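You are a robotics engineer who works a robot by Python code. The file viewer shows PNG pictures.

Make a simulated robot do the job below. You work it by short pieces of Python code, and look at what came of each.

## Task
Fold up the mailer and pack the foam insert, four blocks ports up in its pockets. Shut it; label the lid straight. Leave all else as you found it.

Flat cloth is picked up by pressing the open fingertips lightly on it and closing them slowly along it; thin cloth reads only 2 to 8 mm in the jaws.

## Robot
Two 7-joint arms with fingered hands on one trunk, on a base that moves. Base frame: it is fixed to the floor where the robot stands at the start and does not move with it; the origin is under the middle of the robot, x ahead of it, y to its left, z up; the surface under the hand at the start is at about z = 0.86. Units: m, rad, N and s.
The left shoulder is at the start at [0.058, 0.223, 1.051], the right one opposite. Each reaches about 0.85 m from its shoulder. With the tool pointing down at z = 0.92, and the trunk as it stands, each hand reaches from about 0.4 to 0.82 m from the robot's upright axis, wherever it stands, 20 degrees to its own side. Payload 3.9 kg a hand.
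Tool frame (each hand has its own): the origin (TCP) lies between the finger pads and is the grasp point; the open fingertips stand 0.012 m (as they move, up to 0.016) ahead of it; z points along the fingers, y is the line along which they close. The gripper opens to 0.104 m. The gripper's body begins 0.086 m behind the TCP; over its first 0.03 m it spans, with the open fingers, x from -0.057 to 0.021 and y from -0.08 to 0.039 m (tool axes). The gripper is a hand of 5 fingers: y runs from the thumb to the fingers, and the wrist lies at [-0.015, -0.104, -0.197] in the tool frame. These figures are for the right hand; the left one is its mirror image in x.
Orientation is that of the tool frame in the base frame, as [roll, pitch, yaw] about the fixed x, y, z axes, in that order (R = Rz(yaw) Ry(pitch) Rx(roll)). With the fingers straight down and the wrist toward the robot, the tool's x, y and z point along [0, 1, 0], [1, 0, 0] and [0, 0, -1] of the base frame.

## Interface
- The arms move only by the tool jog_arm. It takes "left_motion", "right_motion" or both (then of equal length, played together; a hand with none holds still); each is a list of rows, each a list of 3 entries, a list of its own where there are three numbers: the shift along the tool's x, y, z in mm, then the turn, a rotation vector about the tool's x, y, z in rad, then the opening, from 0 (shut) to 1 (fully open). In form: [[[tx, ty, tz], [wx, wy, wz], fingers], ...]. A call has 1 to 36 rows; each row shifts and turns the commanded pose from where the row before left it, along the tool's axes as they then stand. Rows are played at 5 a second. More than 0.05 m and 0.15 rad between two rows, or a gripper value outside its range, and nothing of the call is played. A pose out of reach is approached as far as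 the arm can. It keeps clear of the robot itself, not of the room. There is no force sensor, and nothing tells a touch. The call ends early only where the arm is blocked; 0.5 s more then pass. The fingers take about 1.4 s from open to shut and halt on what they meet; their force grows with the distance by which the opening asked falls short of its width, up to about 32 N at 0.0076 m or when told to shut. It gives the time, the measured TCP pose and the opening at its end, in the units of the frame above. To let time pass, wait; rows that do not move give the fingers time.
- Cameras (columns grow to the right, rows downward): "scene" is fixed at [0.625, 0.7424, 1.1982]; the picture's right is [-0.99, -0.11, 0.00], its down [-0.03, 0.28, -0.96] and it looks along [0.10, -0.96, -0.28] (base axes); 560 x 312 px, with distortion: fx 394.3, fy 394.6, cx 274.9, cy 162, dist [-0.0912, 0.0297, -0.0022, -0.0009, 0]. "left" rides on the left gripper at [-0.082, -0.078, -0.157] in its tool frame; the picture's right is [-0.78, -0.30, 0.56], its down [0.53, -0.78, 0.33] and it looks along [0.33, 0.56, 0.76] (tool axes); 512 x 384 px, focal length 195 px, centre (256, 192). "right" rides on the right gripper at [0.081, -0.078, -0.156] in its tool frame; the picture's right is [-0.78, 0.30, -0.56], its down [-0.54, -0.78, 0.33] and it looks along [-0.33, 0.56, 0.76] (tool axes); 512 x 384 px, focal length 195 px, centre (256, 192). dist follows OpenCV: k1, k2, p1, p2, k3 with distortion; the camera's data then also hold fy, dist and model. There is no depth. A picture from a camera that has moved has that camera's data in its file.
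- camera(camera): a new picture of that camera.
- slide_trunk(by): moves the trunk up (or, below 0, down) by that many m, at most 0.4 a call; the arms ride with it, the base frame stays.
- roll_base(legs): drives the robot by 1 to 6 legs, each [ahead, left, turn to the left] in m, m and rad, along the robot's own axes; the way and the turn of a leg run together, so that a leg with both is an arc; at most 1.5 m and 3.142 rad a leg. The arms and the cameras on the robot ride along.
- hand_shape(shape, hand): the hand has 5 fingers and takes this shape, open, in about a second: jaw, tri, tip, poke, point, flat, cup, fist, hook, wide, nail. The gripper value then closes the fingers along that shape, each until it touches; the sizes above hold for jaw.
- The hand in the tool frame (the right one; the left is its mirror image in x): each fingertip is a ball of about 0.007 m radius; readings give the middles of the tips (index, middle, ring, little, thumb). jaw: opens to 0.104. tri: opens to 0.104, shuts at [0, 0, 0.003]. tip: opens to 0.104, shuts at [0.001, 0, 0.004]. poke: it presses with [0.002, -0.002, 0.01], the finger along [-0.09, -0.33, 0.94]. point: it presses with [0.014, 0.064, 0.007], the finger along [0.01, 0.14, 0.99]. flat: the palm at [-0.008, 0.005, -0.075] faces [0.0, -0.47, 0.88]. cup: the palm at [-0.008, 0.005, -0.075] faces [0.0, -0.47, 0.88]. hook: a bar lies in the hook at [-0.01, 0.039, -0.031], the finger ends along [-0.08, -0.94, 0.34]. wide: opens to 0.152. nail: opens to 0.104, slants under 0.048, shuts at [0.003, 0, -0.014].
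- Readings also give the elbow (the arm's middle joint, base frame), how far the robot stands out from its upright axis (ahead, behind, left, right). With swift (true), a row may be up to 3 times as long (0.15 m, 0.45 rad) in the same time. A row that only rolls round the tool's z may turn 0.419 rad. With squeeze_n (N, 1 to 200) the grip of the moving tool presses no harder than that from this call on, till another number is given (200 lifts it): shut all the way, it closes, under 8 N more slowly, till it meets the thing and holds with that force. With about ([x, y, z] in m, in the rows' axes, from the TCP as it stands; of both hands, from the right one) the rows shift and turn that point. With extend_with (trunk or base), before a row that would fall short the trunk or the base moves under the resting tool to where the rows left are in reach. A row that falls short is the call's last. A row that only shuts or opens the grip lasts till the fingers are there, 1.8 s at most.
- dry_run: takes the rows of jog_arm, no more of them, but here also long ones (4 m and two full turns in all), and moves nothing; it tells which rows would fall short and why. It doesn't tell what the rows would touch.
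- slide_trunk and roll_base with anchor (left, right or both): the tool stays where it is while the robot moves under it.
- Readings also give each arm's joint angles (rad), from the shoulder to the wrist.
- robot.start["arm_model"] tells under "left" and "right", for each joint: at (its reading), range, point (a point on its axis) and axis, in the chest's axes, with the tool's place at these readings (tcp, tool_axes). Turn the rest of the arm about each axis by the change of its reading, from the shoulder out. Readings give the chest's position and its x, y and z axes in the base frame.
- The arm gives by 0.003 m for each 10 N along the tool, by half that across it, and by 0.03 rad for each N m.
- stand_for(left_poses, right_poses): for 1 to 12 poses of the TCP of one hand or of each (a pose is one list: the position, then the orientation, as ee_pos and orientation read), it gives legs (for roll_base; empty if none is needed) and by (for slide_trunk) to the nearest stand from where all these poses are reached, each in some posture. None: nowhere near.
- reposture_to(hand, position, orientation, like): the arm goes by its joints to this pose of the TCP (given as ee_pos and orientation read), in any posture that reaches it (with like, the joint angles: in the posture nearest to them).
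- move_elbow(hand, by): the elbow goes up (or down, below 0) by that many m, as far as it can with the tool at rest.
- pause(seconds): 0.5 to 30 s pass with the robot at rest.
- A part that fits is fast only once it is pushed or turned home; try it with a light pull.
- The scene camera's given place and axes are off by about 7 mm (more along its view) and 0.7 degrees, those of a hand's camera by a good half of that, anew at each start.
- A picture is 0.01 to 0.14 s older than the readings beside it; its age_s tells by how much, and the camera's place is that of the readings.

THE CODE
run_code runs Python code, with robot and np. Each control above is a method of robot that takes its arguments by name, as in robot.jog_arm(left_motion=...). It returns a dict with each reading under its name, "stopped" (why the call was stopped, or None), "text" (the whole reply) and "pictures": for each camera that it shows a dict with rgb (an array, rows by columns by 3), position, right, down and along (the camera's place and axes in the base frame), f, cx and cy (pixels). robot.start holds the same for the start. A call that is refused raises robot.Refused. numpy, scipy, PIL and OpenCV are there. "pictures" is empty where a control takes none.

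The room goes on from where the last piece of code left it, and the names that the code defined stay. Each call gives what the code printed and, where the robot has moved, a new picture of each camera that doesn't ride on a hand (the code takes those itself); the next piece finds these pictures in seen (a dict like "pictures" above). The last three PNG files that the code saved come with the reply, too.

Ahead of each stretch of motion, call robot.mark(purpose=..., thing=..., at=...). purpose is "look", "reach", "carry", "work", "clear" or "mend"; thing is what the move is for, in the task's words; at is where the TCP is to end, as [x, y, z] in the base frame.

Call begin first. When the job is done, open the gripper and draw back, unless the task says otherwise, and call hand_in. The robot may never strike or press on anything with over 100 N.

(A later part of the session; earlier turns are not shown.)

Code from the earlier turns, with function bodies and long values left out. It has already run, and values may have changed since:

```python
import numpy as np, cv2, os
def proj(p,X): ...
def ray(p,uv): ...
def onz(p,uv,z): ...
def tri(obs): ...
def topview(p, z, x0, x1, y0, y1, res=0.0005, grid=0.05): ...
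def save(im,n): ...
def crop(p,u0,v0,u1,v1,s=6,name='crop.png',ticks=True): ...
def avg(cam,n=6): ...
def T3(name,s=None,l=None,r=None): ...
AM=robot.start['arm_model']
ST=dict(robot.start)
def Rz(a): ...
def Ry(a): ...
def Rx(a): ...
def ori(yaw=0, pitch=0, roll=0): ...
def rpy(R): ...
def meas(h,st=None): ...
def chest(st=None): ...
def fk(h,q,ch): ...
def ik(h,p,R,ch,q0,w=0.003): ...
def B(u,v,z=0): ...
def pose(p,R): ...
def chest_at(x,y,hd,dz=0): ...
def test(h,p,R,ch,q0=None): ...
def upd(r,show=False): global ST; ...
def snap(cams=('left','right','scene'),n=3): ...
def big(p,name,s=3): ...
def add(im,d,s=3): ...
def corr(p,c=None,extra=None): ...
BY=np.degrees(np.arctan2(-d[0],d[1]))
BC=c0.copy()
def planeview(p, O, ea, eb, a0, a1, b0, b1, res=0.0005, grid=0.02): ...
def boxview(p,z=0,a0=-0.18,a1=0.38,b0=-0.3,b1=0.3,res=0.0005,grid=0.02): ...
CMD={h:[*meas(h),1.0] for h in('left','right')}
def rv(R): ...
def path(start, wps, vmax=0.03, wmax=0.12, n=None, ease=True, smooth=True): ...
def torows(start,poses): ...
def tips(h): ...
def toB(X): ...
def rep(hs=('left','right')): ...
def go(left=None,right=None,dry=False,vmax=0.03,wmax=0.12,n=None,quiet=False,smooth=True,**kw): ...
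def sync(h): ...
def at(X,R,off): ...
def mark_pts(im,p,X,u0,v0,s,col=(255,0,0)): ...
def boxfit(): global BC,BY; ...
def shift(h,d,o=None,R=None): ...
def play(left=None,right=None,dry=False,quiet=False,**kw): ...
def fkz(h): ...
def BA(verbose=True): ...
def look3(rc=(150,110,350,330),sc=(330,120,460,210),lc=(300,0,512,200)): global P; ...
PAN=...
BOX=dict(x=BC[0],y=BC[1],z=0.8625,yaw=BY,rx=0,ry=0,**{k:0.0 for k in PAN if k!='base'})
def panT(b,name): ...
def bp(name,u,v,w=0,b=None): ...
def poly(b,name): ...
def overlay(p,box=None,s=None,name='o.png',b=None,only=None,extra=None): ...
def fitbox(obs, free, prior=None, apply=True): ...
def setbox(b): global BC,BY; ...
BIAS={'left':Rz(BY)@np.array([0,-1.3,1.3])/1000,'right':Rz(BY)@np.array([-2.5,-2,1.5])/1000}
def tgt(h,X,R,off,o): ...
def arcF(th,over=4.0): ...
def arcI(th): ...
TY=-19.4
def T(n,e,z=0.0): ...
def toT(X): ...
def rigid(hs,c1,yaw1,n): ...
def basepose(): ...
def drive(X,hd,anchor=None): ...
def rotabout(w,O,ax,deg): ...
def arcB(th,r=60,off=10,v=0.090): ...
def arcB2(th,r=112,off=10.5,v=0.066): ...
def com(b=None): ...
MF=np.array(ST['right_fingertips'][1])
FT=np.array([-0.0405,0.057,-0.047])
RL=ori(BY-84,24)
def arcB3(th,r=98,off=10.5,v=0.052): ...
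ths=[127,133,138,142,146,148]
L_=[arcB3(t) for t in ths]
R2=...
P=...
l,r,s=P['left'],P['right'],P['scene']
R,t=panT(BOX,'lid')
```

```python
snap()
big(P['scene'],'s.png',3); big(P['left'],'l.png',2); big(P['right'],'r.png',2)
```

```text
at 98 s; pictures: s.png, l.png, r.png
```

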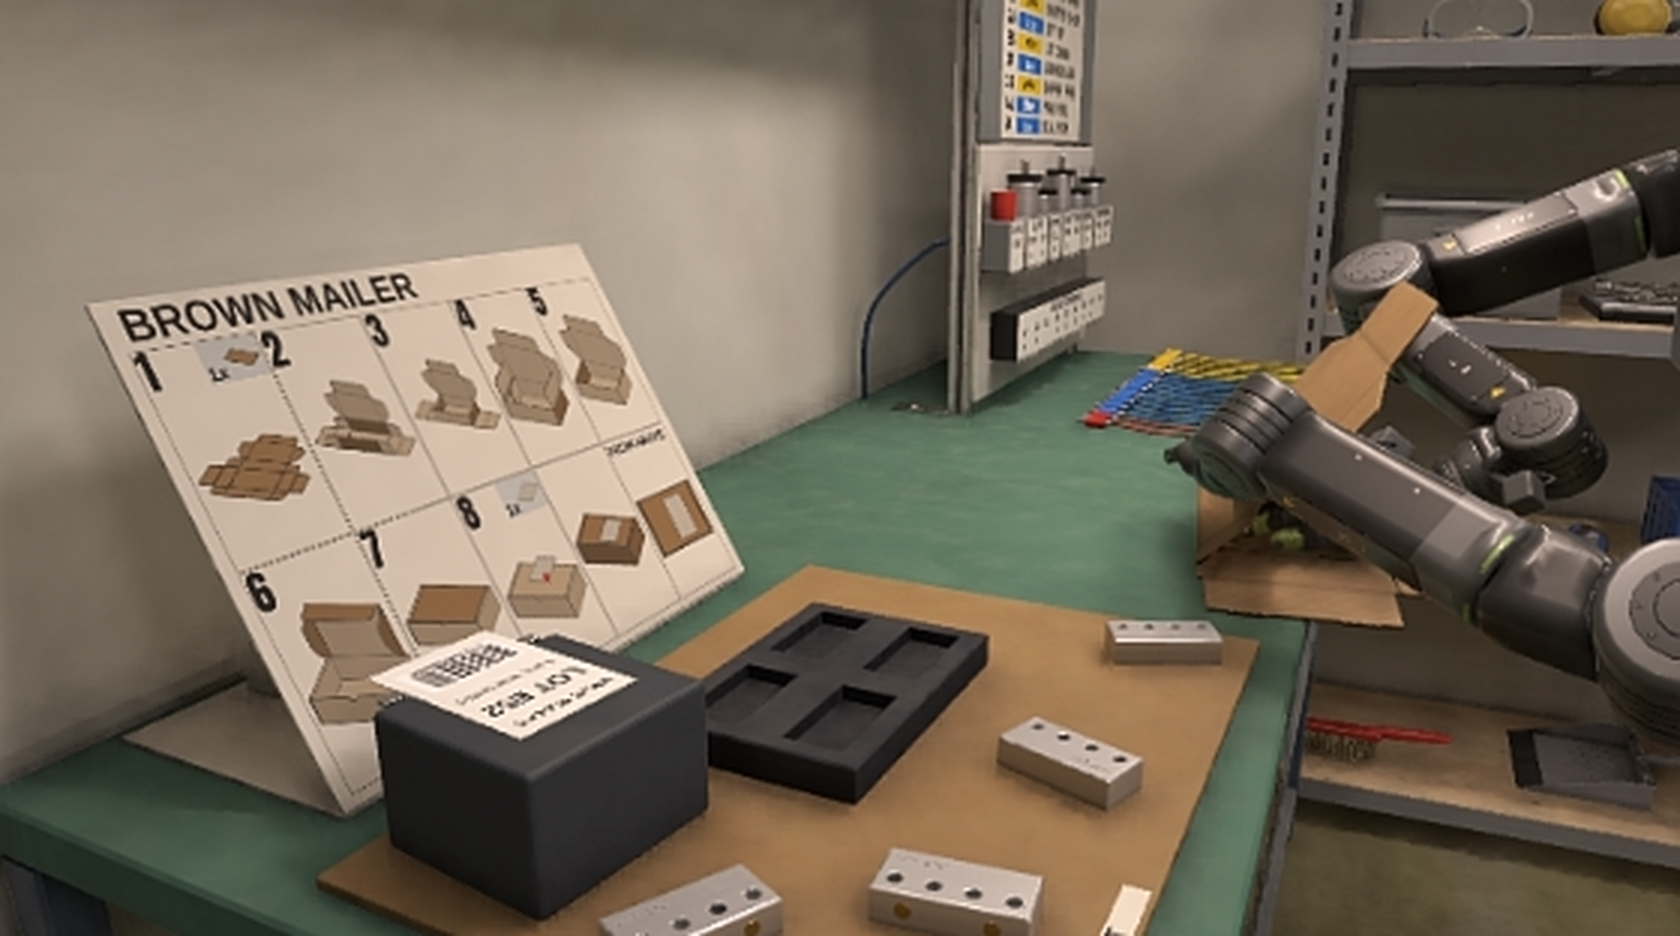

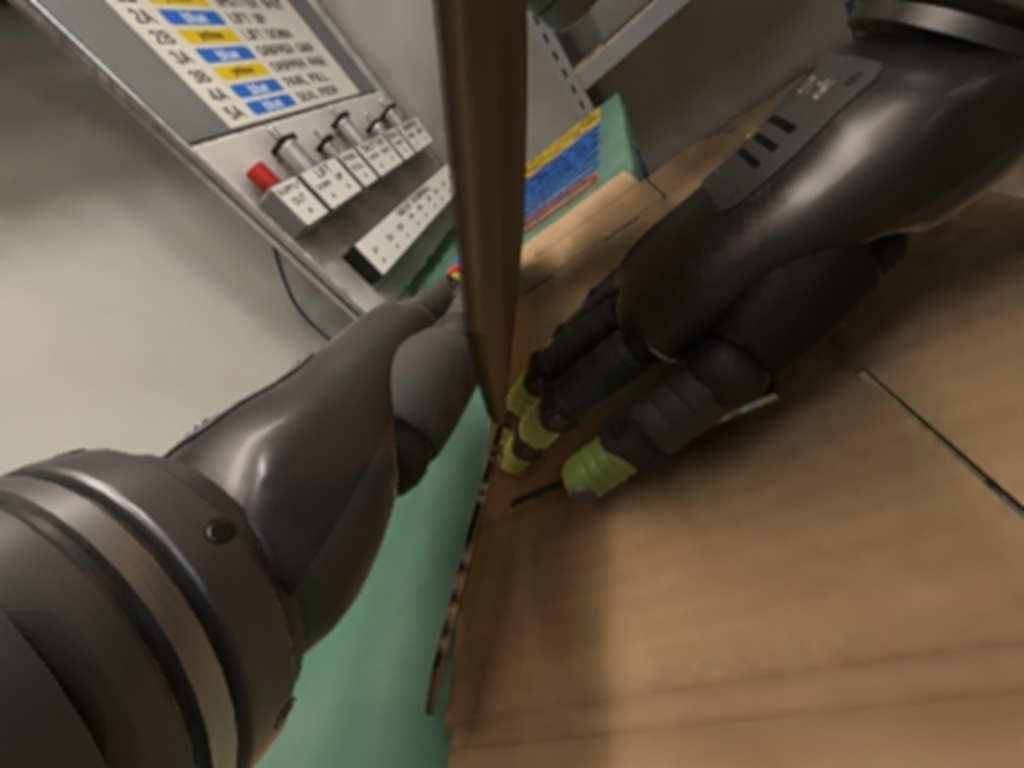

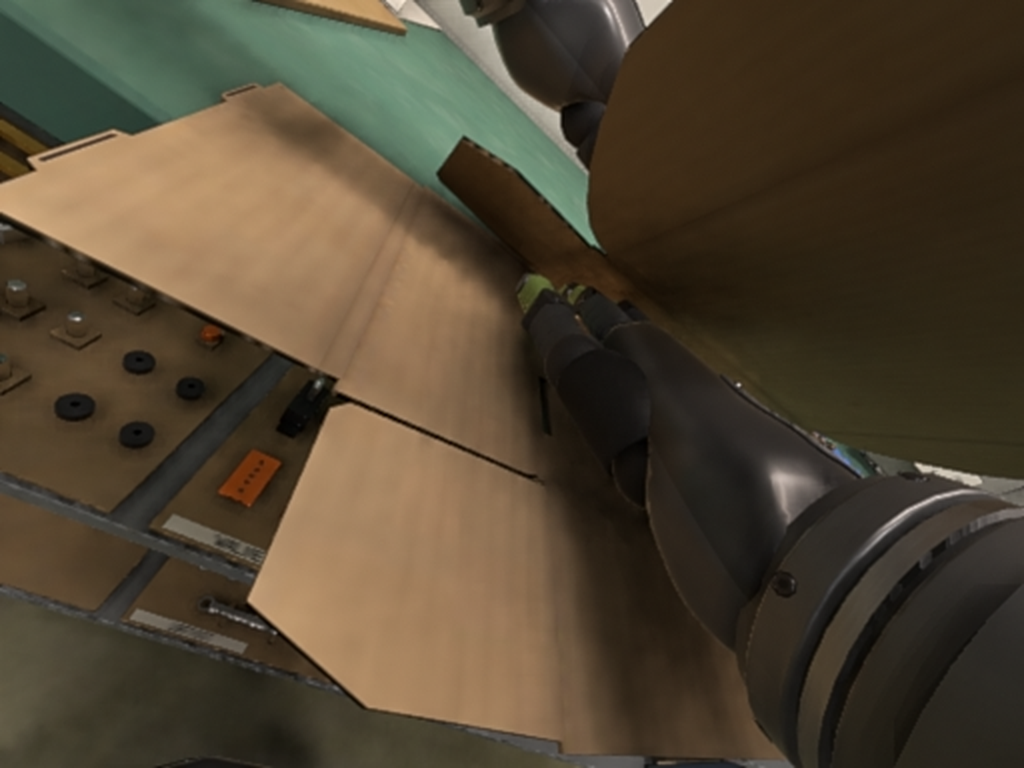

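```python
print(BIAS, AM['right']['range'])
mR=toB(CMD['right'][0]+BIAS['right']+CMD['right'][1]@MF)*1000; print('right mid cmd',mR)
print('left cmd thumb',toB(CMD['left'][0]+BIAS['left']+CMD['left'][1]@FT)*1000, toB(arcB3(140)[0]+BIAS['left']+RL@FT)*1000)
ths=[140,133,125,116,107,98,90,83,77,73]
Lp=[arcB3(t) for t in ths]
Rp=[]
for t in ths:
    tt=min(max(t,88),135); du=(76.5-1.25-7.5/np.tan(np.radians(180-tt)/2))-(76.5-1.25-7.5/np.tan(np.radians(45)/2))
    Rp.append((CMD['right'][0]+Rz(BY)@np.array([du*0.9,0,-2.0])/1000,CMD['right'][1],1.0))
print([np.round(toB(r[0]+BIAS['right']+r[1]@MF)*1000,1) for r in Rp])
play(left=Lp,right=Rp,dry=True)
```

```text
{'left': array([ 0.00040865, -0.00183385,  0.0005    ]), 'right': array([ 0.00012036, -0.00201879,  0.        ])} [[-1.15192, 2.96706], [-0.40143, 2.56563], [-2.56563, 2.56563], [0.03491, 2.51327], [-2.86234, 2.86234], [-2.00713, 2.00713], [-3.00197, 3.00197]]
right mid cmd [58.89212655 67.30870174  6.4       ]
left cmd thumb [ 4.84838925 50.58337118 60.8365929 ] [ 8.17691448 52.         71.0366524 ]
[array([58.9, 67.3,  4.4]), array([59.7, 67.3,  4.4]), array([62.2, 67.3,  4.4]), array([64.4, 67.3,  4.4]), array([66.1, 67.3,  4.4]), array([67.4, 67.3,  4.4]), array([68.4, 67.3,  4.4]), array([68.7, 67.3,  4.4]), array([68.7, 67.3,  4.4]), array([68.7, 67.3,  4.4])]
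10 rows: ['every row is in reach']
at 98 s; pictures: scene
```

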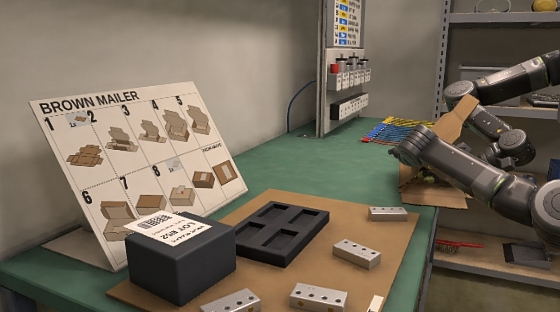

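```python
robot.mark(purpose='clear',thing='mailer back wall',at=[float(x) for x in Lp[-1][0]])
play(left=Lp,right=Rp)
P=snap()
big(P['scene'],'s.png',3); big(P['left'],'l.png',2); big(P['right'],'r.png',2)
```

```text
left tcpB [151.9  89.   24.2] err [-0.2 -0.9  0.2] rot [-0.1 -0.3 -0.1] open 0.0 | idx [145.6  10.2  84.8] thumb [114.3  53.   90.4] | tool [-0.0122, 0.096, -0.0236] [-0.04, 0.0571, -0.0472] elb [0.279, 0.0428, 0.9673]
right tcpB [-20.7  91.6 -45.9] err [ 2.6 -2.   0.8] rot [-0.1 -0.4 -0.1] open 0.0961 | idx [62.9 91.8  8.2] thumb [ 23.2 125.5  16.7] | tool [0.0122, 0.0955, -0.0252] [0.0399, 0.0564, -0.0471] elb [0.1827, -0.5288, 1.055]
at 101 s; pictures: scene, s.png, l.png, r.png
```

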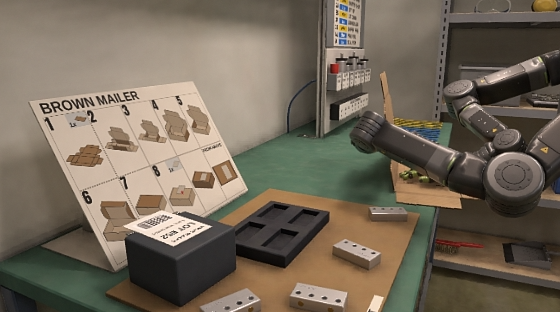

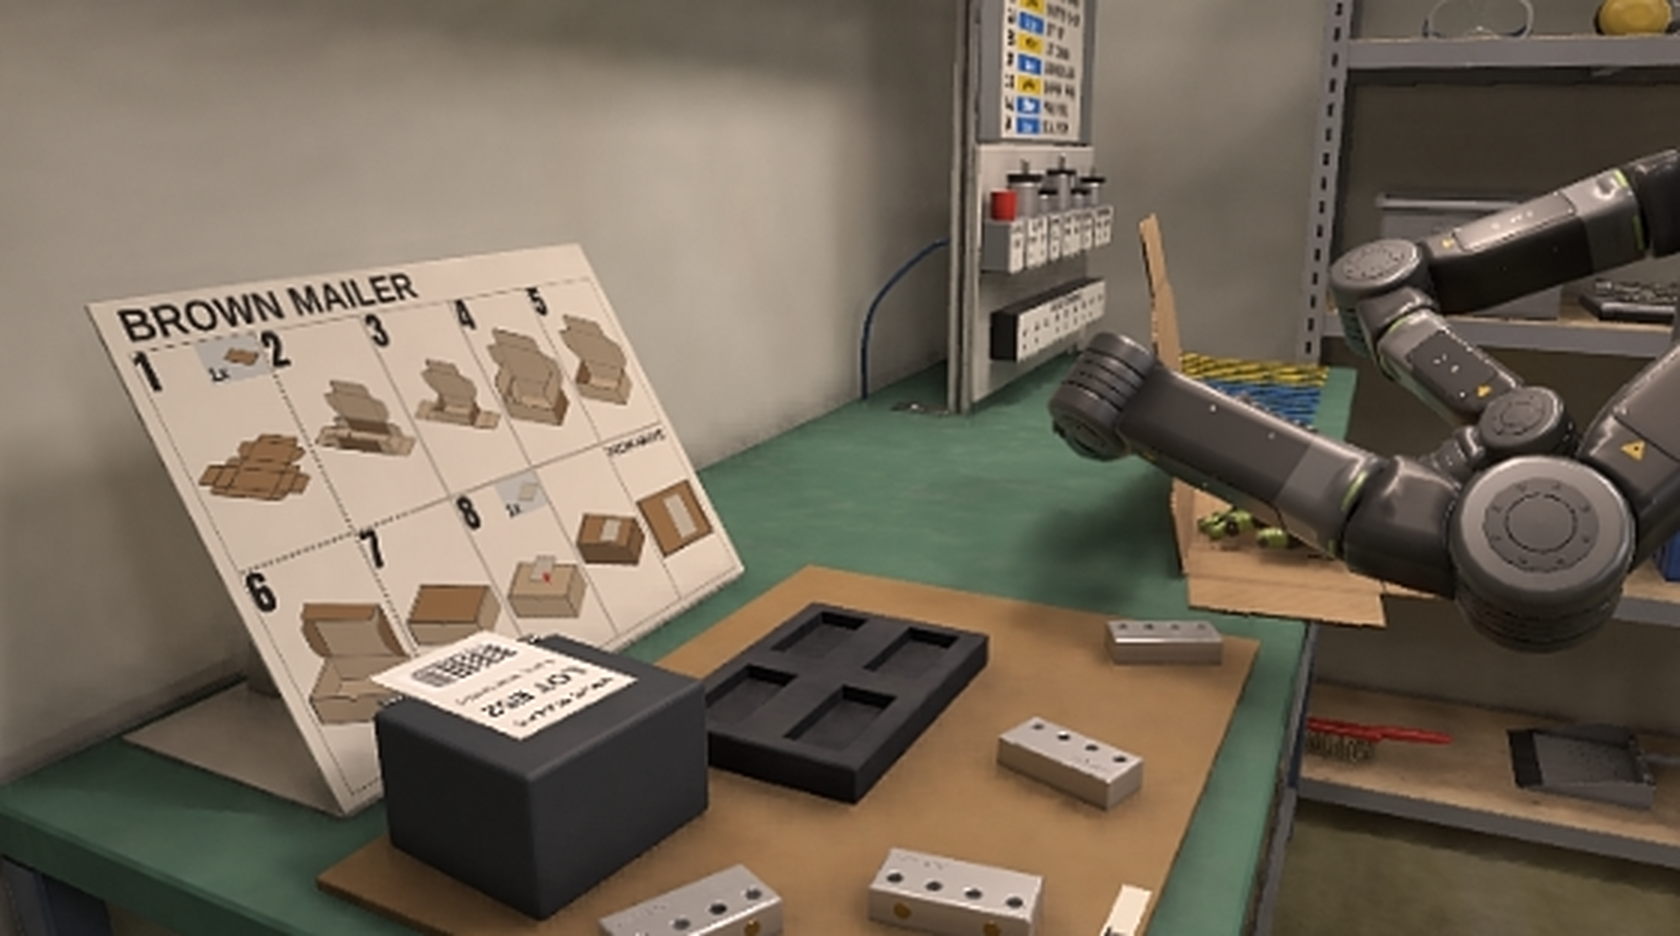

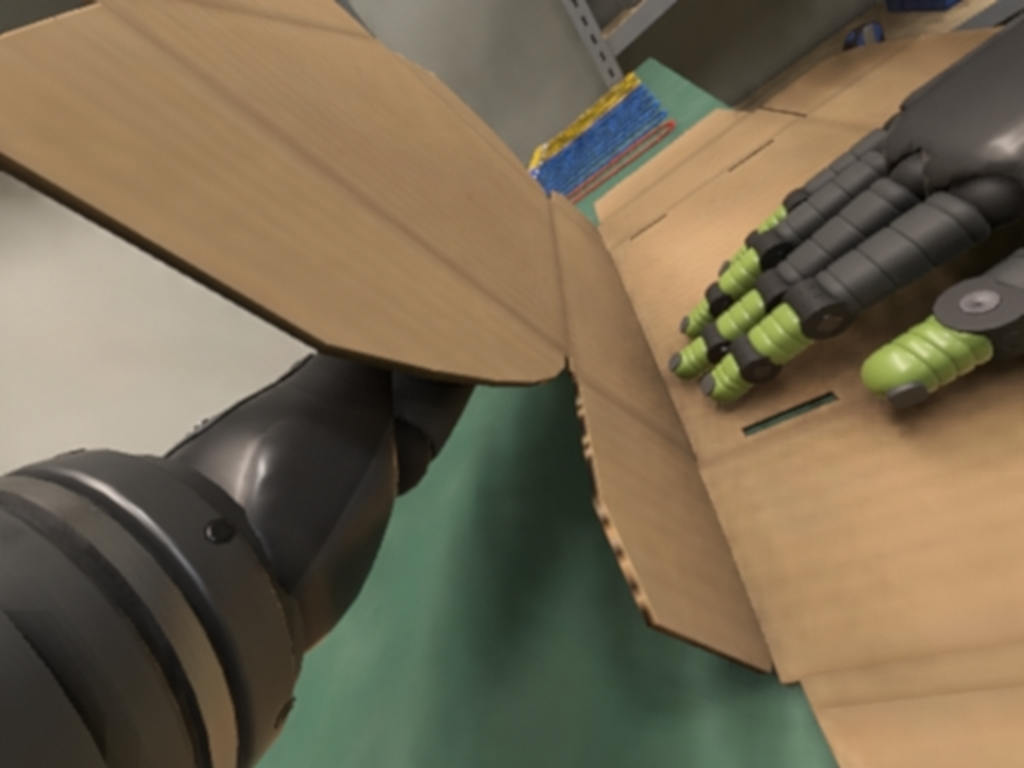

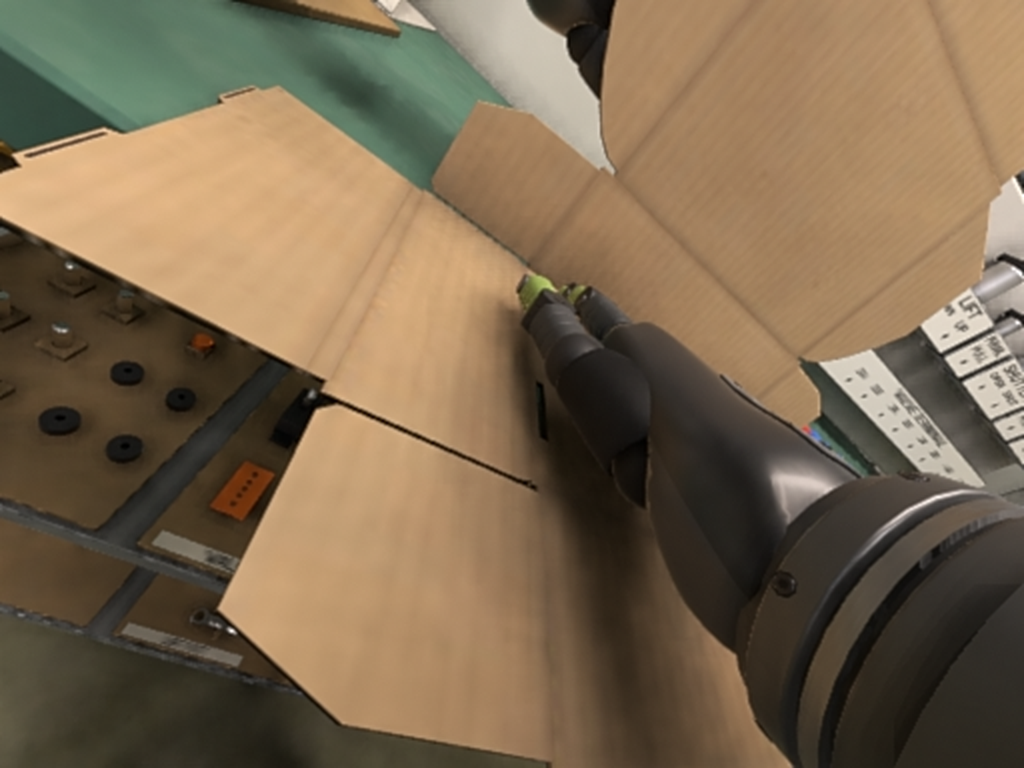

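```python
pr,pl=P['right'],P['left']
def O(p,n,u,v,x,y,s=2): return (p,n,u,v,x/s-0.25,y/s-0.25)
BOX.update(lid=0,tuck=0,earBL=0,wingL=0,back=80)
obs=[O(pr,'earBL',81,187,433,187),O(pr,'earBL',128,187,478,101),O(pr,'earBL',141,162,530,113),O(pr,'sideL',-78,187,324,382),O(pr,'inL',71,261,280,85),
O(pr,'earFL',-81,187,323,405),O(pr,'earFL',-128,187,219,611),O(pr,'earFL',-141,162,342,724),O(pr,'lid',146,107,616,176),O(pr,'lid',146,-107,803,361),
O(pl,'earBL',81,187,773,670),O(pl,'earBL',128,187,652,625),O(pl,'sideL',78,187,802,682),O(pl,'lid',146,107,566,362),O(pl,'wingL',212,167,325,345),O(pl,'lid',146,-107,551,193)]
fitbox(obs,['x','y','yaw','back','lid'])
print(toT(BC))
overlay(pr,name='r.png'); overlay(pl,name='l.png'); overlay(P['scene'],box=(340,50,500,230),name='s.png')
```

```text
{'x': np.float64(0.3166), 'y': np.float64(-0.3728), 'yaw': np.float64(-12.5), 'back': np.float64(75.4), 'lid': np.float64(6.0)} res [[-2.5, -0.9], [-0.0, -0.6], [1.3, -0.4], [0.7, 4.2], [-0.9, 0.4], [-0.9, -3.1], [-0.6, -2.1], [0.2, 0.5], [-2.0, 0.2], [-5.0, -1.9], [3.0, -0.0], [0.5, -3.1], [-12.7, -3.6], [-0.0, -0.4], [-0.3, -0.2], [-1.1, 5.5]]
[ 0.42246457 -0.24641703  0.        ]
at 101 s; pictures: r.png, l.png, s.png
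```

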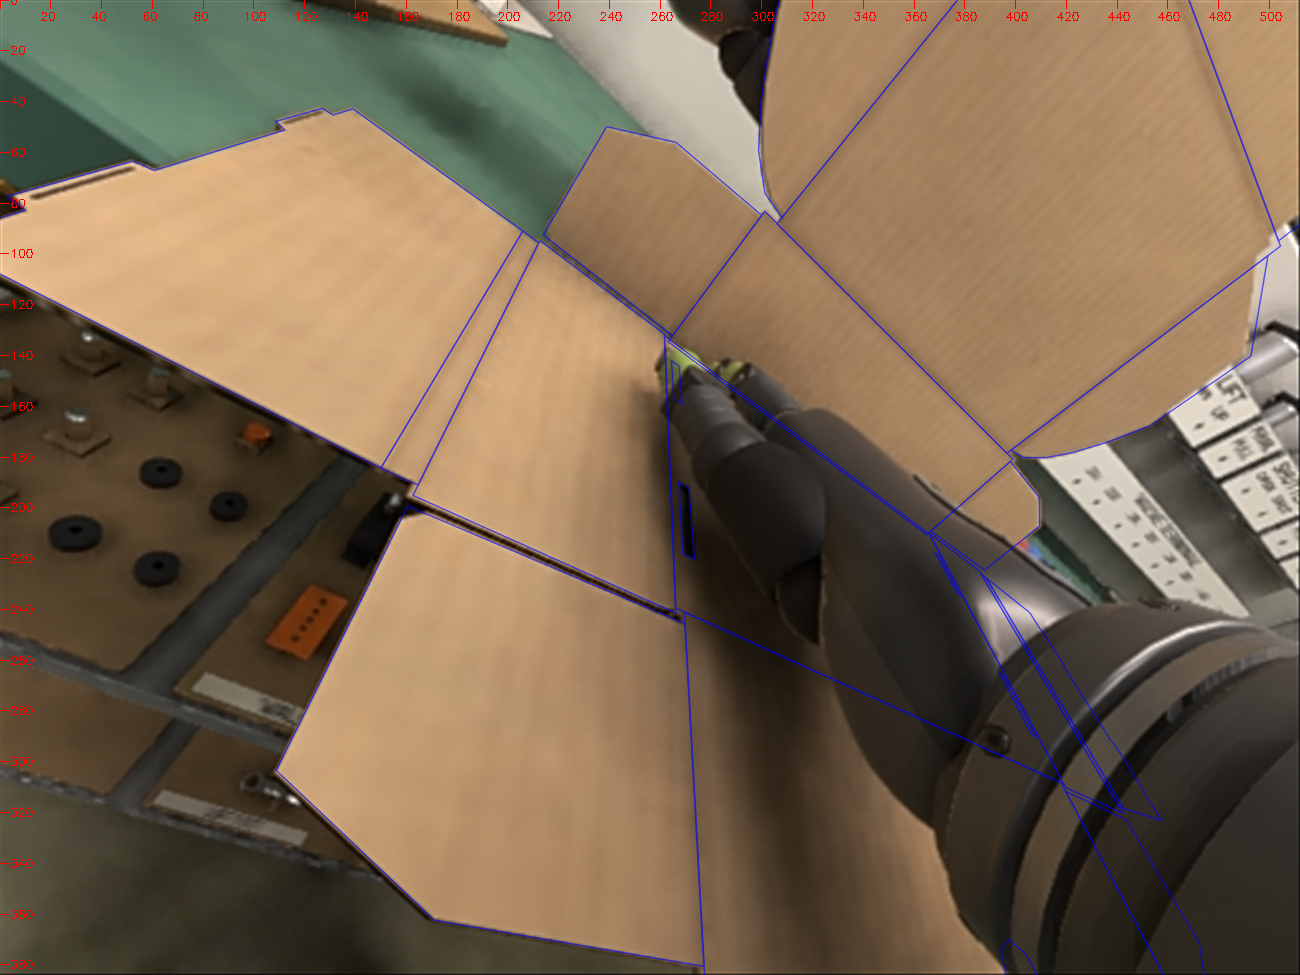

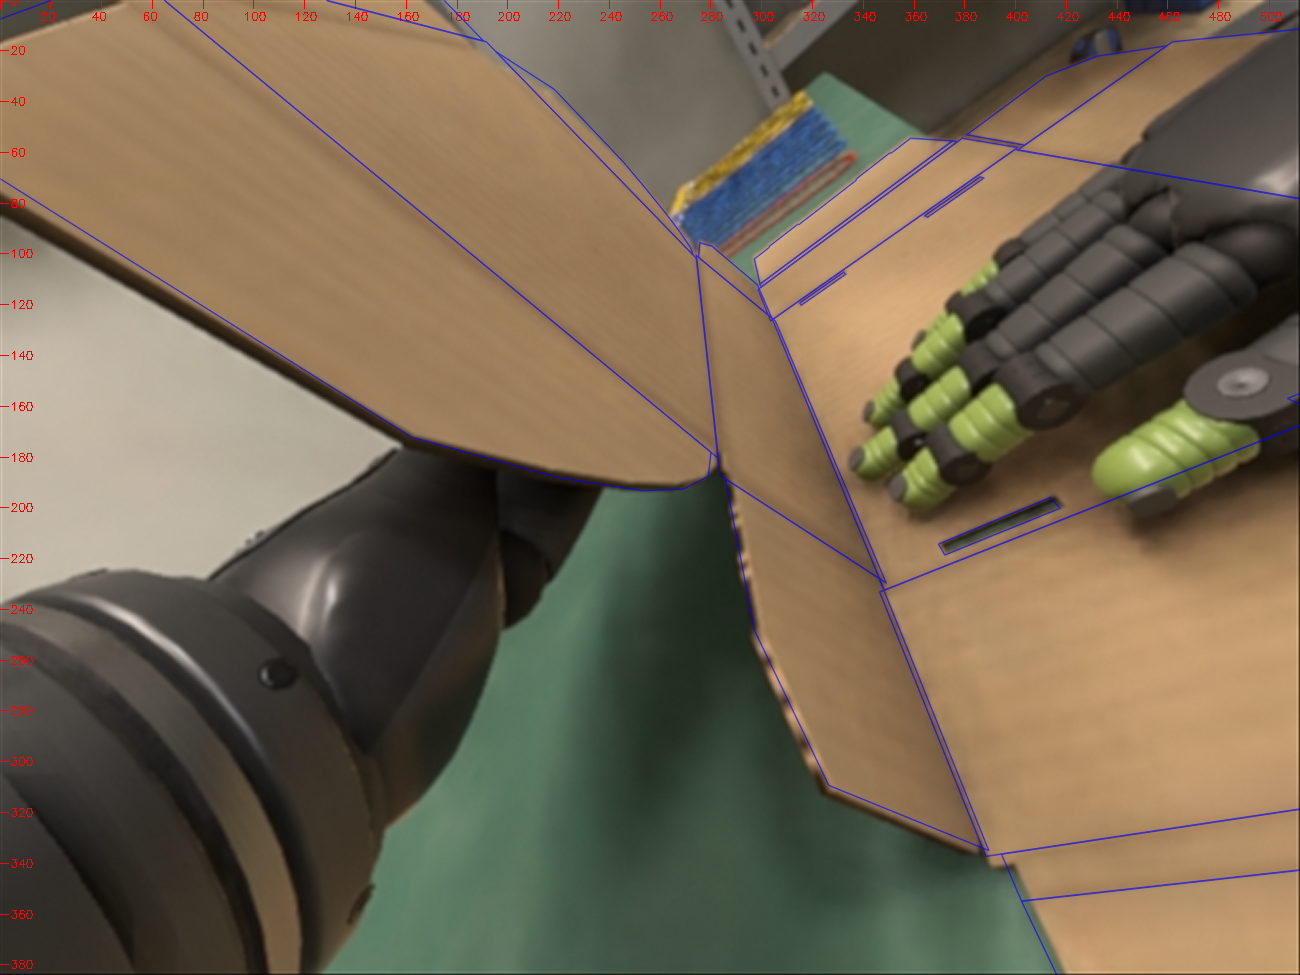

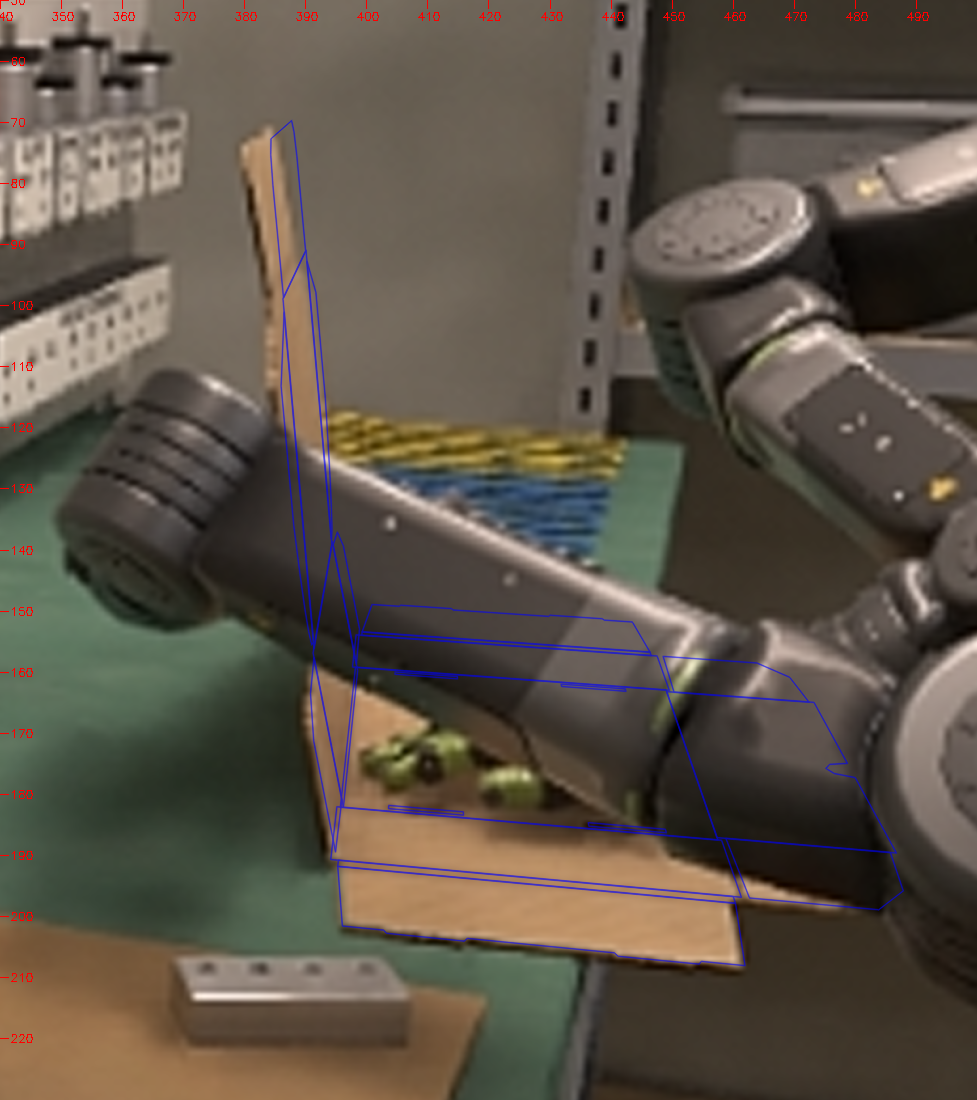

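```python
m=AM['right']; TA=np.array(m['tool_axes'])
for i in range(7): print(i,np.round(TA@np.array(m['axis'][i]),3),np.round(TA@(np.array(m['point'][i])-np.array(m['tcp'])),3))
print({k:v for k,v in ST.items() if k!='text'})
# where are the right hand's joints in the tool frame (seen from the left camera, right camera)
p,R=meas('right')
im=crop(P['left'],320,0,512,240,5,None)
d=np.array([0,0.88,0.47])
pts=[]
for t in ST['right_fingertips'][:4]:
    for s in (0,0.03,0.06,0.085): pts.append(p+R@(np.array(t)-s*d))
pts.append(p+R@np.array(ST['right_fingertips'][4])); pts.append(p+R@np.array([-0.008,0.005,-0.075]))
save(mark_pts(im,P['left'],np.array(pts),320,0,5),'a.png')
```

```text
0 [-1.     0.001  0.   ] [ 0.013 -0.344 -0.018]
1 [0.    0.096 0.995] [-0.057 -0.344 -0.018]
2 [-0.72   0.691 -0.066] [-0.127 -0.276 -0.024]
3 [-0.41  -0.5   -0.762] [-0.281 -0.107 -0.052]
4 [ 0.892 -0.048 -0.449] [-0.198 -0.095 -0.105]
5 [-0.252  0.773 -0.582] [-0.015 -0.104 -0.197]
6 [0.    0.602 0.799] [-0.015 -0.071 -0.153]
{'stopped': None, 'time': 101.0, 'left_ee_pos': [0.4774, -0.3133, 0.8867], 'left_orientation': [2.722, -0.005, -0.118], 'left_opening': 0.0, 'left_shape': 'flat', 'left_fingertips': [[-0.0122, 0.096, -0.0236], [0.0115, 0.1058, -0.0202], [0.0336, 0.097, -0.0242], [0.0538, 0.0728, -0.0323], [-0.04, 0.0571, -0.0472]], 'left_joint angles': [0.754, 0.496, -0.553, 1.374, 1.621, -1.194, -1.044], 'left_elbow': [0.279, 0.0428, 0.9673], 'right_ee_pos': [0.3087, -0.277, 0.8166], 'right_orientation': [2.82, -0.001, 1.231], 'right_opening': 0.0961, 'right_shape': 'flat', 'right_fingertips': [[0.0122, 0.0955, -0.0252], [-0.0113, 0.1056, -0.0188], [-0.0328, 0.0976, -0.0239], [-0.055, 0.0748, -0.0363], [0.0399, 0.0564, -0.0471]], 'right_joint angles': [1.241, -0.007, -2.004, 1.925, 0.225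, -1.826, 2.075], 'right_elbow': [0.1827, -0.5288, 1.055], 'trunk travel left (down, up)': [-0.295, 0.097], 'robot x, y, heading': [-0.0544, -0.2302, -0.337], 'stands out': [0.606, 0.37, 0.448, 0.284], 'chest position': [-0.0738, -0.2234, 1.18], 'chest axes': [[0.9431, -0.3304, -0.0368], [0.3305, 0.9438, -0.0012], [0.0351, -0.011, 0.9993]], 'pictures': {'scene': {'position': array([0.625 , 0.7424, 1.1982]), 'right': array([-0.9943, -0.107 ,  0.    ]), 'down': array([-0.0297,  0.2756, -0.9608]), 'along': array([ 0.1028, -0.9553, -0.2772]), 'f': 394.3, 'cx': 274.9, 'cy': 162.0, 'fy': 394.6, 'dist': array([-0.0912,  0.0297, -0.0022, -0.0009,  0.    ]), 'model': 'radial', 'age_s': 0.042, 'rgb': array([[[121, 110,  95],
        [121, 110,  95],
        [123, 112,  97],
        ...,
        [101,  93,  88],
        [118, 111, 104],
        [ 93,  87,  79]],

       [[122, 110,  96],
        [123, 112,  97],
        [122, 112,  96],
        ...,
        [ 91,  83,  76],
        [133, 125, 117],
        [135, 127, 119]],

       [[121, 110,  95],
        [121, 110,  95],
        [122, 111,  96],
        ...,
        [ 98,  90,  81],
        [ 95,  87,  78],
        [ 97,  88,  79]],

       ...,

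       [[ 62,  55,  50],
        [ 61,  56,  50],
        [ 53,  49,  43],
        ...,
        [ 94,  84,  57],
        [ 93,  83,  56],
        [ 92,  83,  57]],

       [[ 63,  57,  51],
        [ 60,  56,  49],
        [ 56,  52,  45],
        ...,
        [ 93,  82,  56],
        [ 92,  81,  56],
        [ 90,  80,  54]],

       [[ 63,  57,  51],
        [ 61,  57,  50],
        [ 57,  54,  47],
        ...,
        [ 94,  83,  56],
        [ 92,  81,  56],
        [ 90,  79,  55]]], shape=(312, 560, 3), dtype=uint8)}, 'right': {'position': array([ 0.3269, -0.0859,  1.1894]), 'right': array([ 0.2966, -0.7762,  0.5563]), 'down': array([-0.7773, -0.5347, -0.3316]), 'along': array([ 0.5548, -0.3341, -0.7619]), 'f': 195.3, 'cx': 256.0, 'cy': 192.0, 'age_s': 0.037, 'rgb': array([[[ 86,  64,  43],
        [105,  81,  59],
        [109,  86,  62],
        ...,
        [124, 115,  98],
        [125, 116,  99],
        [125, 115,  99]],

       [[141, 113,  85],
        [145, 116,  88],
        [146, 117,  87],
        ...,
        [127, 117, 101],
        [125, 116, 100],
        [127, 118, 101]],

       [[153, 121,  87],
        [153, 121,  87],
        [155, 123,  89],
        ...,
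        [127, 118, 102],
        [126, 118, 101],
        [126, 118, 100]],

       ...,

       [[ 70,  67,  65],
        [ 72,  69,  67],
        [ 60,  58,  56],
        ...,
        [ 38,  36,  29],
        [ 38,  36,  29],
        [ 37,  36,  29]],

       [[ 60,  57,  56],
        [ 63,  60,  60],
        [ 60,  58,  57],
        ...,
        [ 38,  35,  28],
        [ 37,  35,  28],
        [ 38,  36,  30]],

       [[ 44,  42,  41],
        [ 46,  44,  44],
        [ 47,  45,  44],
        ...,
        [ 38,  34,  28],
        [ 38,  35,  29],
        [ 39,  37,  29]]], shape=(384, 512, 3), dtype=uint8)}, 'left': {'position': array([0.438 , 0.1745, 1.177 ]), 'right': array([-0.2961, -0.7772, -0.5551]), 'down': array([-0.7787,  0.533 , -0.331 ]), 'along': array([ 0.5531,  0.3343, -0.7631]), 'f': 195.3, 'cx': 256.0, 'cy': 192.0, 'age_s': 0.022, 'rgb': array([[[135, 130, 118],
        [134, 130, 119],
        [134, 130, 118],
        ...,
        [168, 133,  88],
        [165, 132,  86],
        [163, 131,  84]],

       [[135, 131, 119],
        [134, 130, 118],
        [134, 130, 118],
        ...,
        [167, 132,  86],
        [165, 131,  84],
        [163, 130,  83]],

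       [[133, 129, 117],
        [134, 130, 117],
        [135, 130, 118],
        ...,
        [165, 130,  85],
        [164, 130,  84],
        [163, 129,  84]],

       ...,

       [[ 47,  43,  34],
        [ 47,  42,  33],
        [ 47,  42,  34],
        ...,
        [ 81,  76,  74],
        [ 82,  77,  75],
        [ 80,  77,  73]],

       [[ 47,  43,  34],
        [ 47,  42,  34],
        [ 48,  43,  35],
        ...,
        [ 81,  76,  73],
        [ 82,  77,  74],
        [ 81,  78,  74]],

       [[ 46,  41,  32],
        [ 47,  42,  33],
        [ 48,  43,  35],
        ...,
        [ 81,  77,  74],
        [ 80,  77,  73],
        [ 80,  77,  73]]], shape=(384, 512, 3), dtype=uint8)}}, 'arm_model': {'left': {'at': [1.42017, 0.72833, -0.51121, 1.92178, 0.98925, -2.01184, 0.68487], 'range': [[-1.15192, 2.96706], [-0.40143, 2.56563], [-2.56563, 2.56563], [0.03491, 2.51327], [-2.86234, 2.86234], [-2.00713, 2.00713], [-3.00197, 3.00197]], 'point': [[0.0379, 0.1533, 0.0004], [0.0379, 0.2228, 0.0004], [0.1105, 0.2883, -0.0104], [0.2887, 0.4336, -0.0195], [0.3222, 0.3883, 0.0617], [0.3571, 0.2707, 0.2267], [0.3972, 0.2707, 0.189]], 'axis': [[0.0, -1.0, -0.0002], [0.1482, -0.0002, 0.989], [-0.738, -0.6657, 0.1105], [0.5017, -0.6508, -0.5699], [-0.1701, 0.5718, -0.8026], [-0.4331, -0.7749, -0.4603], [-0.7279, -0.0005, 0.6857]], 'slides': [False, False, False, False, False, False, False], 'tcp': [0.4934, 0.2558, 0.0499], 'tool_axes': [[-0.0007, 1.0, -0.0001], [0.9857, 0.0007, 0.1686], [0.1686, 0.0, -0.9857]]}, 'right': {'at': [1.83452, 0.80425, -0.93864, 2.27242, 1.4097, -1.96856, 1.3165], 'range': [[-1.15192, 2.96706], [-0.40143, 2.56563], [-2.56563, 2.56563], [0.03491, 2.51327], [-2.86234, 2.86234], [-2.00713, 2.00713], [-3.00197, 3.00197]], 'point': [[0.038, -0.1538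, 0.0004], [0.038, -0.2233, 0.0003], [0.1037, -0.2941, 0.0182], [0.2653, -0.4481, 0.0744], [0.269, -0.3655, 0.1286], [0.2438, -0.182, 0.218], [0.2839, -0.1821, 0.1803]], 'axis': [[0.0, -1.0, -0.0002], [0.2625, 0.0002, -0.9649], [0.6693, -0.7204, 0.182], [-0.6225, -0.41, 0.6666], [-0.1222, 0.8923, 0.4347], [0.6631, -0.2524, 0.7046], [0.7281, -0.0005, -0.6854]], 'slides': [False, False, False, False, False, False, False], 'tcp': [0.3801, -0.1671, 0.0412], 'tool_axes': [[0.001, 1.0, 0.0003], [0.9856, -0.0011, 0.169], [0.169, 0.0001, -0.9856]]}}, "left joints allow a turn about the tool's z of": [2.094, -2.443], "right joints allow a turn about the tool's z of": [0.873, -2.967]}
at 101 s; pictures: a.png
```

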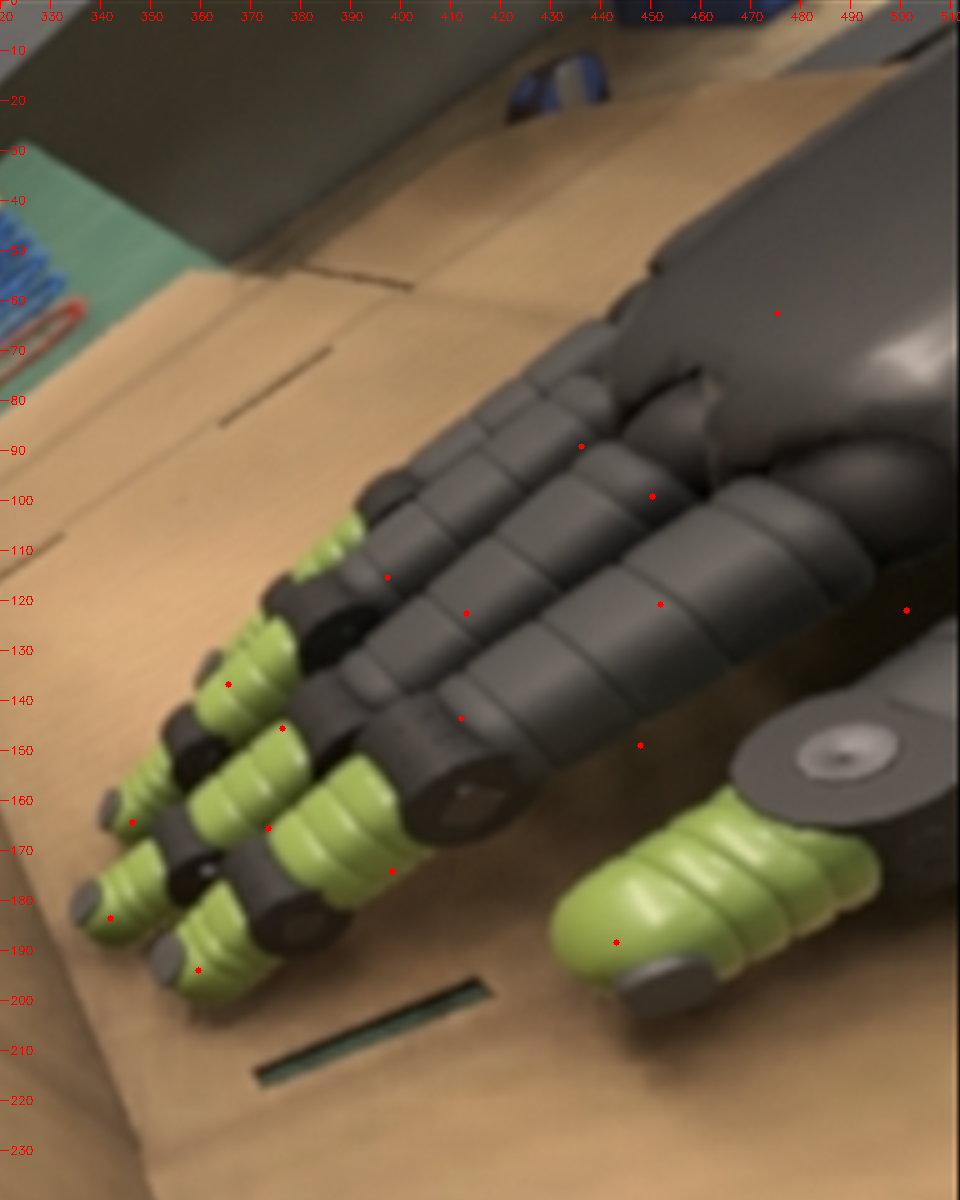

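```python
ST.pop('pictures',None); ST.pop('arm_model',None)
MCP=np.array([[0.010,0.022,-0.074],[-0.011,0.026,-0.074],[-0.031,0.022,-0.074],[-0.047,0.015,-0.076]])
TIPS={'flat':np.array([[0.0122,0.096,-0.0236],[-0.0113,0.1056,-0.0198],[-0.0336,0.097,-0.0242],[-0.055,0.0748,-0.035],[0.04,0.0568,-0.0471]]),
 'jaw1':np.array([[0.006,0.059,0.003],[-0.011,0.059,0.004],[-0.028,0.06,0],[-0.043,0.057,-0.019],[0,-0.06,0.002]]),
 'jaw0':np.array([[0.006,0.007,0.004],[-0.011,0.007,0.004],[-0.027,0.008,0],[-0.042,0.01,-0.012],[0,-0.008,0.003]])}
def tipsT(h,shape,o=1.0):
    t=TIPS['flat'].copy() if shape=='flat' else TIPS['jaw0']+(TIPS['jaw1']-TIPS['jaw0'])*o
    if h=='left': t=t*[-1,1,1]
    return t
def sph(h,shape,o=1.0):
    t=tipsT('right',shape,o); S=[]
    def seg(a,b,ra,rb,lab,n=4):
        for s in np.linspace(0,1,n): S.append((a+(b-a)*s,ra+(rb-ra)*s,lab))
    for i,nm in enumerate(['idx','mid','ring','lit']):
        S.append((t[i],0.007,nm+'T'))
        if shape=='flat': pip=(t[i]+MCP[i])/2
        else:
            L=0.047 if i<3 else 0.04; c=(t[i]+MCP[i])/2; dd=t[i]-MCP[i]; l=np.linalg.norm(dd); nn=np.array([0,dd[2],-dd[1]]); nn/=np.linalg.norm(nn)
            pip=c+nn*np.sqrt(max(L*L-l*l/4,0))
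        seg(t[i]+(pip-t[i])*0.25,pip,0.0075,0.0095,nm); seg(pip,MCP[i],0.0095,0.012,nm+'P')
    S.append((t[4],0.008,'thT'))
    tb=np.array([0.008,-0.03,-0.095])
    if shape=='flat': tm=np.array([0.036,0.0,-0.072])
    else: tm=np.array([0.006,-0.035-0.02*o,-0.045])
    seg(t[4]+(tm-t[4])*0.25,tm,0.009,0.012,'th'); seg(tm,tb,0.012,0.016,'thP')
    for x in (-0.038,-0.016,0.005): seg(np.array([x,0.012,-0.085]),np.array([x*0.5-0.008,-0.04,-0.115]),0.018,0.024,'palm')
    seg(np.array([-0.015,-0.06,-0.138]),np.array([-0.015,-0.104,-0.197]),0.036,0.05,'wrist',3)
    S.append((np.array([0.081,-0.083,-0.163]),0.025,'cam')); S.append((np.array([0.05,-0.078,-0.158]),0.015,'cam'))
    C=np.array([s[0] for s in S]); 
    if h=='left': C=C*[-1,1,1]
    return C,np.array([s[1] for s in S]),[s[2] for s in S]
def polydist(q,poly2):
    a=poly2; b=np.roll(a,-1,0); ab=b-a
    t=np.clip(((q[:,None]-a)*ab).sum(-1)/(ab*ab).sum(-1),0,1); d=np.linalg.norm(q[:,None]-a-t[...,None]*ab,axis=-1).min(1)
    c=((a[:,1]>q[:,None,1])!=(b[:,1]>q[:,None,1]))&(q[:,None,0]<ab[:,0]*(q[:,None,1]-a[:,1])/np.where(ab[:,1]==0,1e-9,ab[:,1])+a[:,0])
    return np.where(c.sum(1)%2==1,0,d)
def pandist(X,b,k):
    R,t=panT(b,k); q=(X-t)@R*1000
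    return np.hypot(polydist(q[:,:2],np.array(PAN[k][3],float)),np.maximum(np.abs(q[:,2]+1.25)-1.25,0))
def handS(h,w,shape):
    C,r,lab=sph(h,shape,w[2]); return w[0]+BIAS[h]+C@w[1].T,r,lab
def clear(h,w,shape,b=None,other=None,thr=8,skip=()):
    b=b or BOX; X,r,lab=handS(h,w,shape); out=[]
    for k in PAN:
        if k in skip: continue
        d=pandist(X,b,k)-r*1000; i=d.argmin()
        if d[i]<thr: out.append(f'{k}:{lab[i]} {d[i]:.0f}')
    n=toT(X)[:,0]; d=np.hypot(np.maximum(0.376-n,0),np.maximum(np.maximum(X[:,2]-0.86,0.82-X[:,2]),0))*1000-r*1000; i=d.argmin()
    if d[i]<thr and 'table' not in skip: out.append(f'table:{lab[i]} {d[i]:.0f}')
    if other is not None:
        Y,r2,l2=handS(*other); d=(np.linalg.norm(X[:,None]-Y,axis=-1)-r[:,None]-r2)*1000; i,j=np.unravel_index(d.argmin(),d.shape)
        if d[i,j]<max(thr,25): out.append(f'HAND:{lab[i]}-{l2[j]} {d[i,j]:.0f}')
    return out
def arm(h,ws,q0=None,ch=None,show=True):
    q=np.array(ST[h+'_joint angles']) if q0 is None else q0; ch=ch or chest(); out=[]
    for w in ws:
        q,ep,er=ik(h,w[0],w[1],ch,q); out.append((q,ep,er,fk(h,q,ch)[2]))
    if show:
        for o in out[::max(1,len(out)//6)]+[out[-1]]: print(h,o[0].round(2),'err',round(o[1]*1000,1),round(np.degrees(o[2]),1),'elbB',(toB(o[3][3])*1000).round(),'wrB',(toB(o[3][5])*1000).round())
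    return out
def oB(yaw,pitch=0,roll=0): return ori(BY+yaw,pitch,roll)
def Bm(u,v,z): return B(u/1000,v/1000,z/1000)
SH={'left':'flat','right':'flat'}
BOX.update(back=76.5,lid=3)
print(clear('left',CMD['left'],'flat'),clear('right',CMD['right'],'flat'))
def earpose(h,ear,al,R,tip,r=58,ht=17,b=None,extra=0.0):
    b=dict(b or BOX); b[ear]=al
    su=1 if ear[3]=='B' else -1; sv=1 if ear[4]=='L' else -1
    Rp,t=panT(b,ear); X=bp(ear,su*(76.5+ht),sv*(115+r),-2.5-7,b); off=tipsT(h,'flat')[tip]
    w=tgt(h,X,R,off,1.0)
    # back off along the ear's outer normal until no finger is inside it
    for _ in range(60):
        Xs,rs,lab=handS(h,w,'flat'); d=pandist(Xs,b,ear)-rs*1000
        if d.min()>-0.3: break
        w=(w[0]-Rp[:,2]*0.0005,w[1],w[2])
    return (w[0]+Rp[:,2]*extra/1000,w[1],w[2]),b
HOLD=tgt('right',Bm(-5,-48,7-3),oB(90,0),[0,0,0.003],1.0)
for al,yaw,tip in [(-8,-100,0),(0,-100,0),(20,-100,0),(45,-100,0),(70,-95,0),(90,-88,1),(110,-70,1),(135,-48,1)]:
    w,b=earpose('left','earBL',al,oB(yaw,-8),tip)
    print(al,(toB(w[0]+BIAS['left']+tipsT('left','flat')@w[1].T)*1000).round()[[0,1,4]].tolist(),clear('left',w,'flat',b,('right',HOLD,'jaw')))
print(clear('right',HOLD,'jaw',dict(BOX,front=135,earBL=135)))
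```

```text
['lid:th -3', 'wingL:th -4'] ['base:midT -2', 'back:midT 7', 'sideL:thT 8', 'table:midT 0']
-8 [[100.0, 171.0, 11.0], [121.0, 158.0, 6.0], [78.0, 211.0, 39.0]] ['earBL:idx 0', 'table:midT 1']
0 [[89.0, 173.0, 13.0], [111.0, 160.0, 8.0], [68.0, 213.0, 42.0]] ['earBL:idx -0', 'table:midT 4']
20 [[69.0, 172.0, 18.0], [90.0, 159.0, 13.0], [48.0, 212.0, 47.0]] ['earBL:idxT 0']
45 [[46.0, 162.0, 23.0], [68.0, 149.0, 18.0], [25.0, 202.0, 52.0]] ['earBL:idxT 0']
70 [[31.0, 145.0, 27.0], [54.0, 134.0, 22.0], [6.0, 183.0, 56.0]] ['earBL:midT 0']
90 [[0.0, 131.0, 34.0], [24.0, 123.0, 29.0], [-29.0, 166.0, 63.0]] ['earBL:midT 0']
110 [[-0.0, 103.0, 34.0], [25.0, 103.0, 29.0], [-39.0, 127.0, 62.0]] ['earBL:midT 0']
135 [[11.0, 71.0, 31.0], [35.0, 80.0, 26.0], [-33.0, 79.0, 60.0]] ['earBL:midT 0']
['base:midT -4', 'front:th 4', 'sideR:thT 3', 'table:midT -1']
at 101 s; pictures: none, as the robot has not moved
```

```python
LI=tipsT('left','flat')[0]
print((toB(CMD['left'][0]+BIAS['left']+CMD['left'][1]@LI)*1000).round())
W1=[tgt('left',Bm(165,40,80),oB(-88,18),LI,1.0),tgt('left',Bm(165,125,60),oB(-95,4),LI,1.0)]
ps=path(CMD['left'],W1)
for w in ps: print(clear('left',w,'flat',dict(BOX,back=70),thr=15))
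arm('left',ps+[earpose('left','earBL',al,oB(yaw,-8),tip)[0] for al,yaw,tip in [(-8,-100,0),(45,-100,0),(90,-88,1),(135,-48,1)]])
go(left=W1,dry=True)
```

```text
[141.  13.  85.]
['lid:th -6', 'wingL:th -7']
['lid:th 11', 'wingL:th 8']
[]
[]
[]
[]
[]
left [ 0.79  0.49 -0.56  1.31  1.63 -1.23 -1.07] err 0.0 0.0 elbB [-119.  396.  114.] wrB [152. 273. 167.]
left [ 0.87  0.48 -0.58  1.2   1.63 -1.31 -1.13] err 0.0 0.0 elbB [-103.  392.  131.] wrB [175. 283. 178.]
left [ 0.93  0.48 -0.61  1.13  1.62 -1.38 -1.17] err 0.0 0.0 elbB [-93. 391. 144.] wrB [190. 292. 189.]
left [ 0.98  0.49 -0.63  1.07  1.6  -1.44 -1.21] err 0.0 0.0 elbB [-86. 393. 157.] wrB [200. 303. 199.]
left [ 1.02  0.51 -0.65  1.03  1.59 -1.5  -1.25] err 0.0 0.0 elbB [-82. 397. 168.] wrB [208. 316. 208.]
left [ 1.04  0.54 -0.67  1.01  1.57 -1.55 -1.29] err 0.0 0.0 elbB [-81. 405. 176.] wrB [210. 329. 216.]
left [ 1.05  0.56 -0.68  1.01  1.56 -1.57 -1.3 ] err 0.0 0.0 elbB [-82. 409. 179.] wrB [210. 336. 219.]
left [ 0.92  0.72 -0.73  1.33  1.49 -1.59 -1.23] err 0.0 0.0 elbB [-119.  459.  167.] wrB [156. 340. 210.]
left [ 0.82  0.83 -0.7   1.62  1.52 -1.56 -1.07] err 0.0 0.0 elbB [-149.  489.  164.] wrB [102. 331. 223.]
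left [ 0.67  0.94 -0.65  1.98  1.45 -1.44 -0.66] err 0.0 0.0 elbB [-186.  518.  162.] wrB [ 21. 308. 233.]
left [ 0.49  0.71 -0.63  2.34  0.82 -1.6   0.32] err 0.0 0.0 elbB [-198.  466.   93.] wrB [-86. 220. 231.]
left [ 0.49  0.71 -0.63  2.34  0.82 -1.6   0.32] err 0.0 0.0 elbB [-198.  466.   93.] wrB [-86. 220. 231.]
7 rows: ['every row is in reach']
at 101 s; pictures: scene
```

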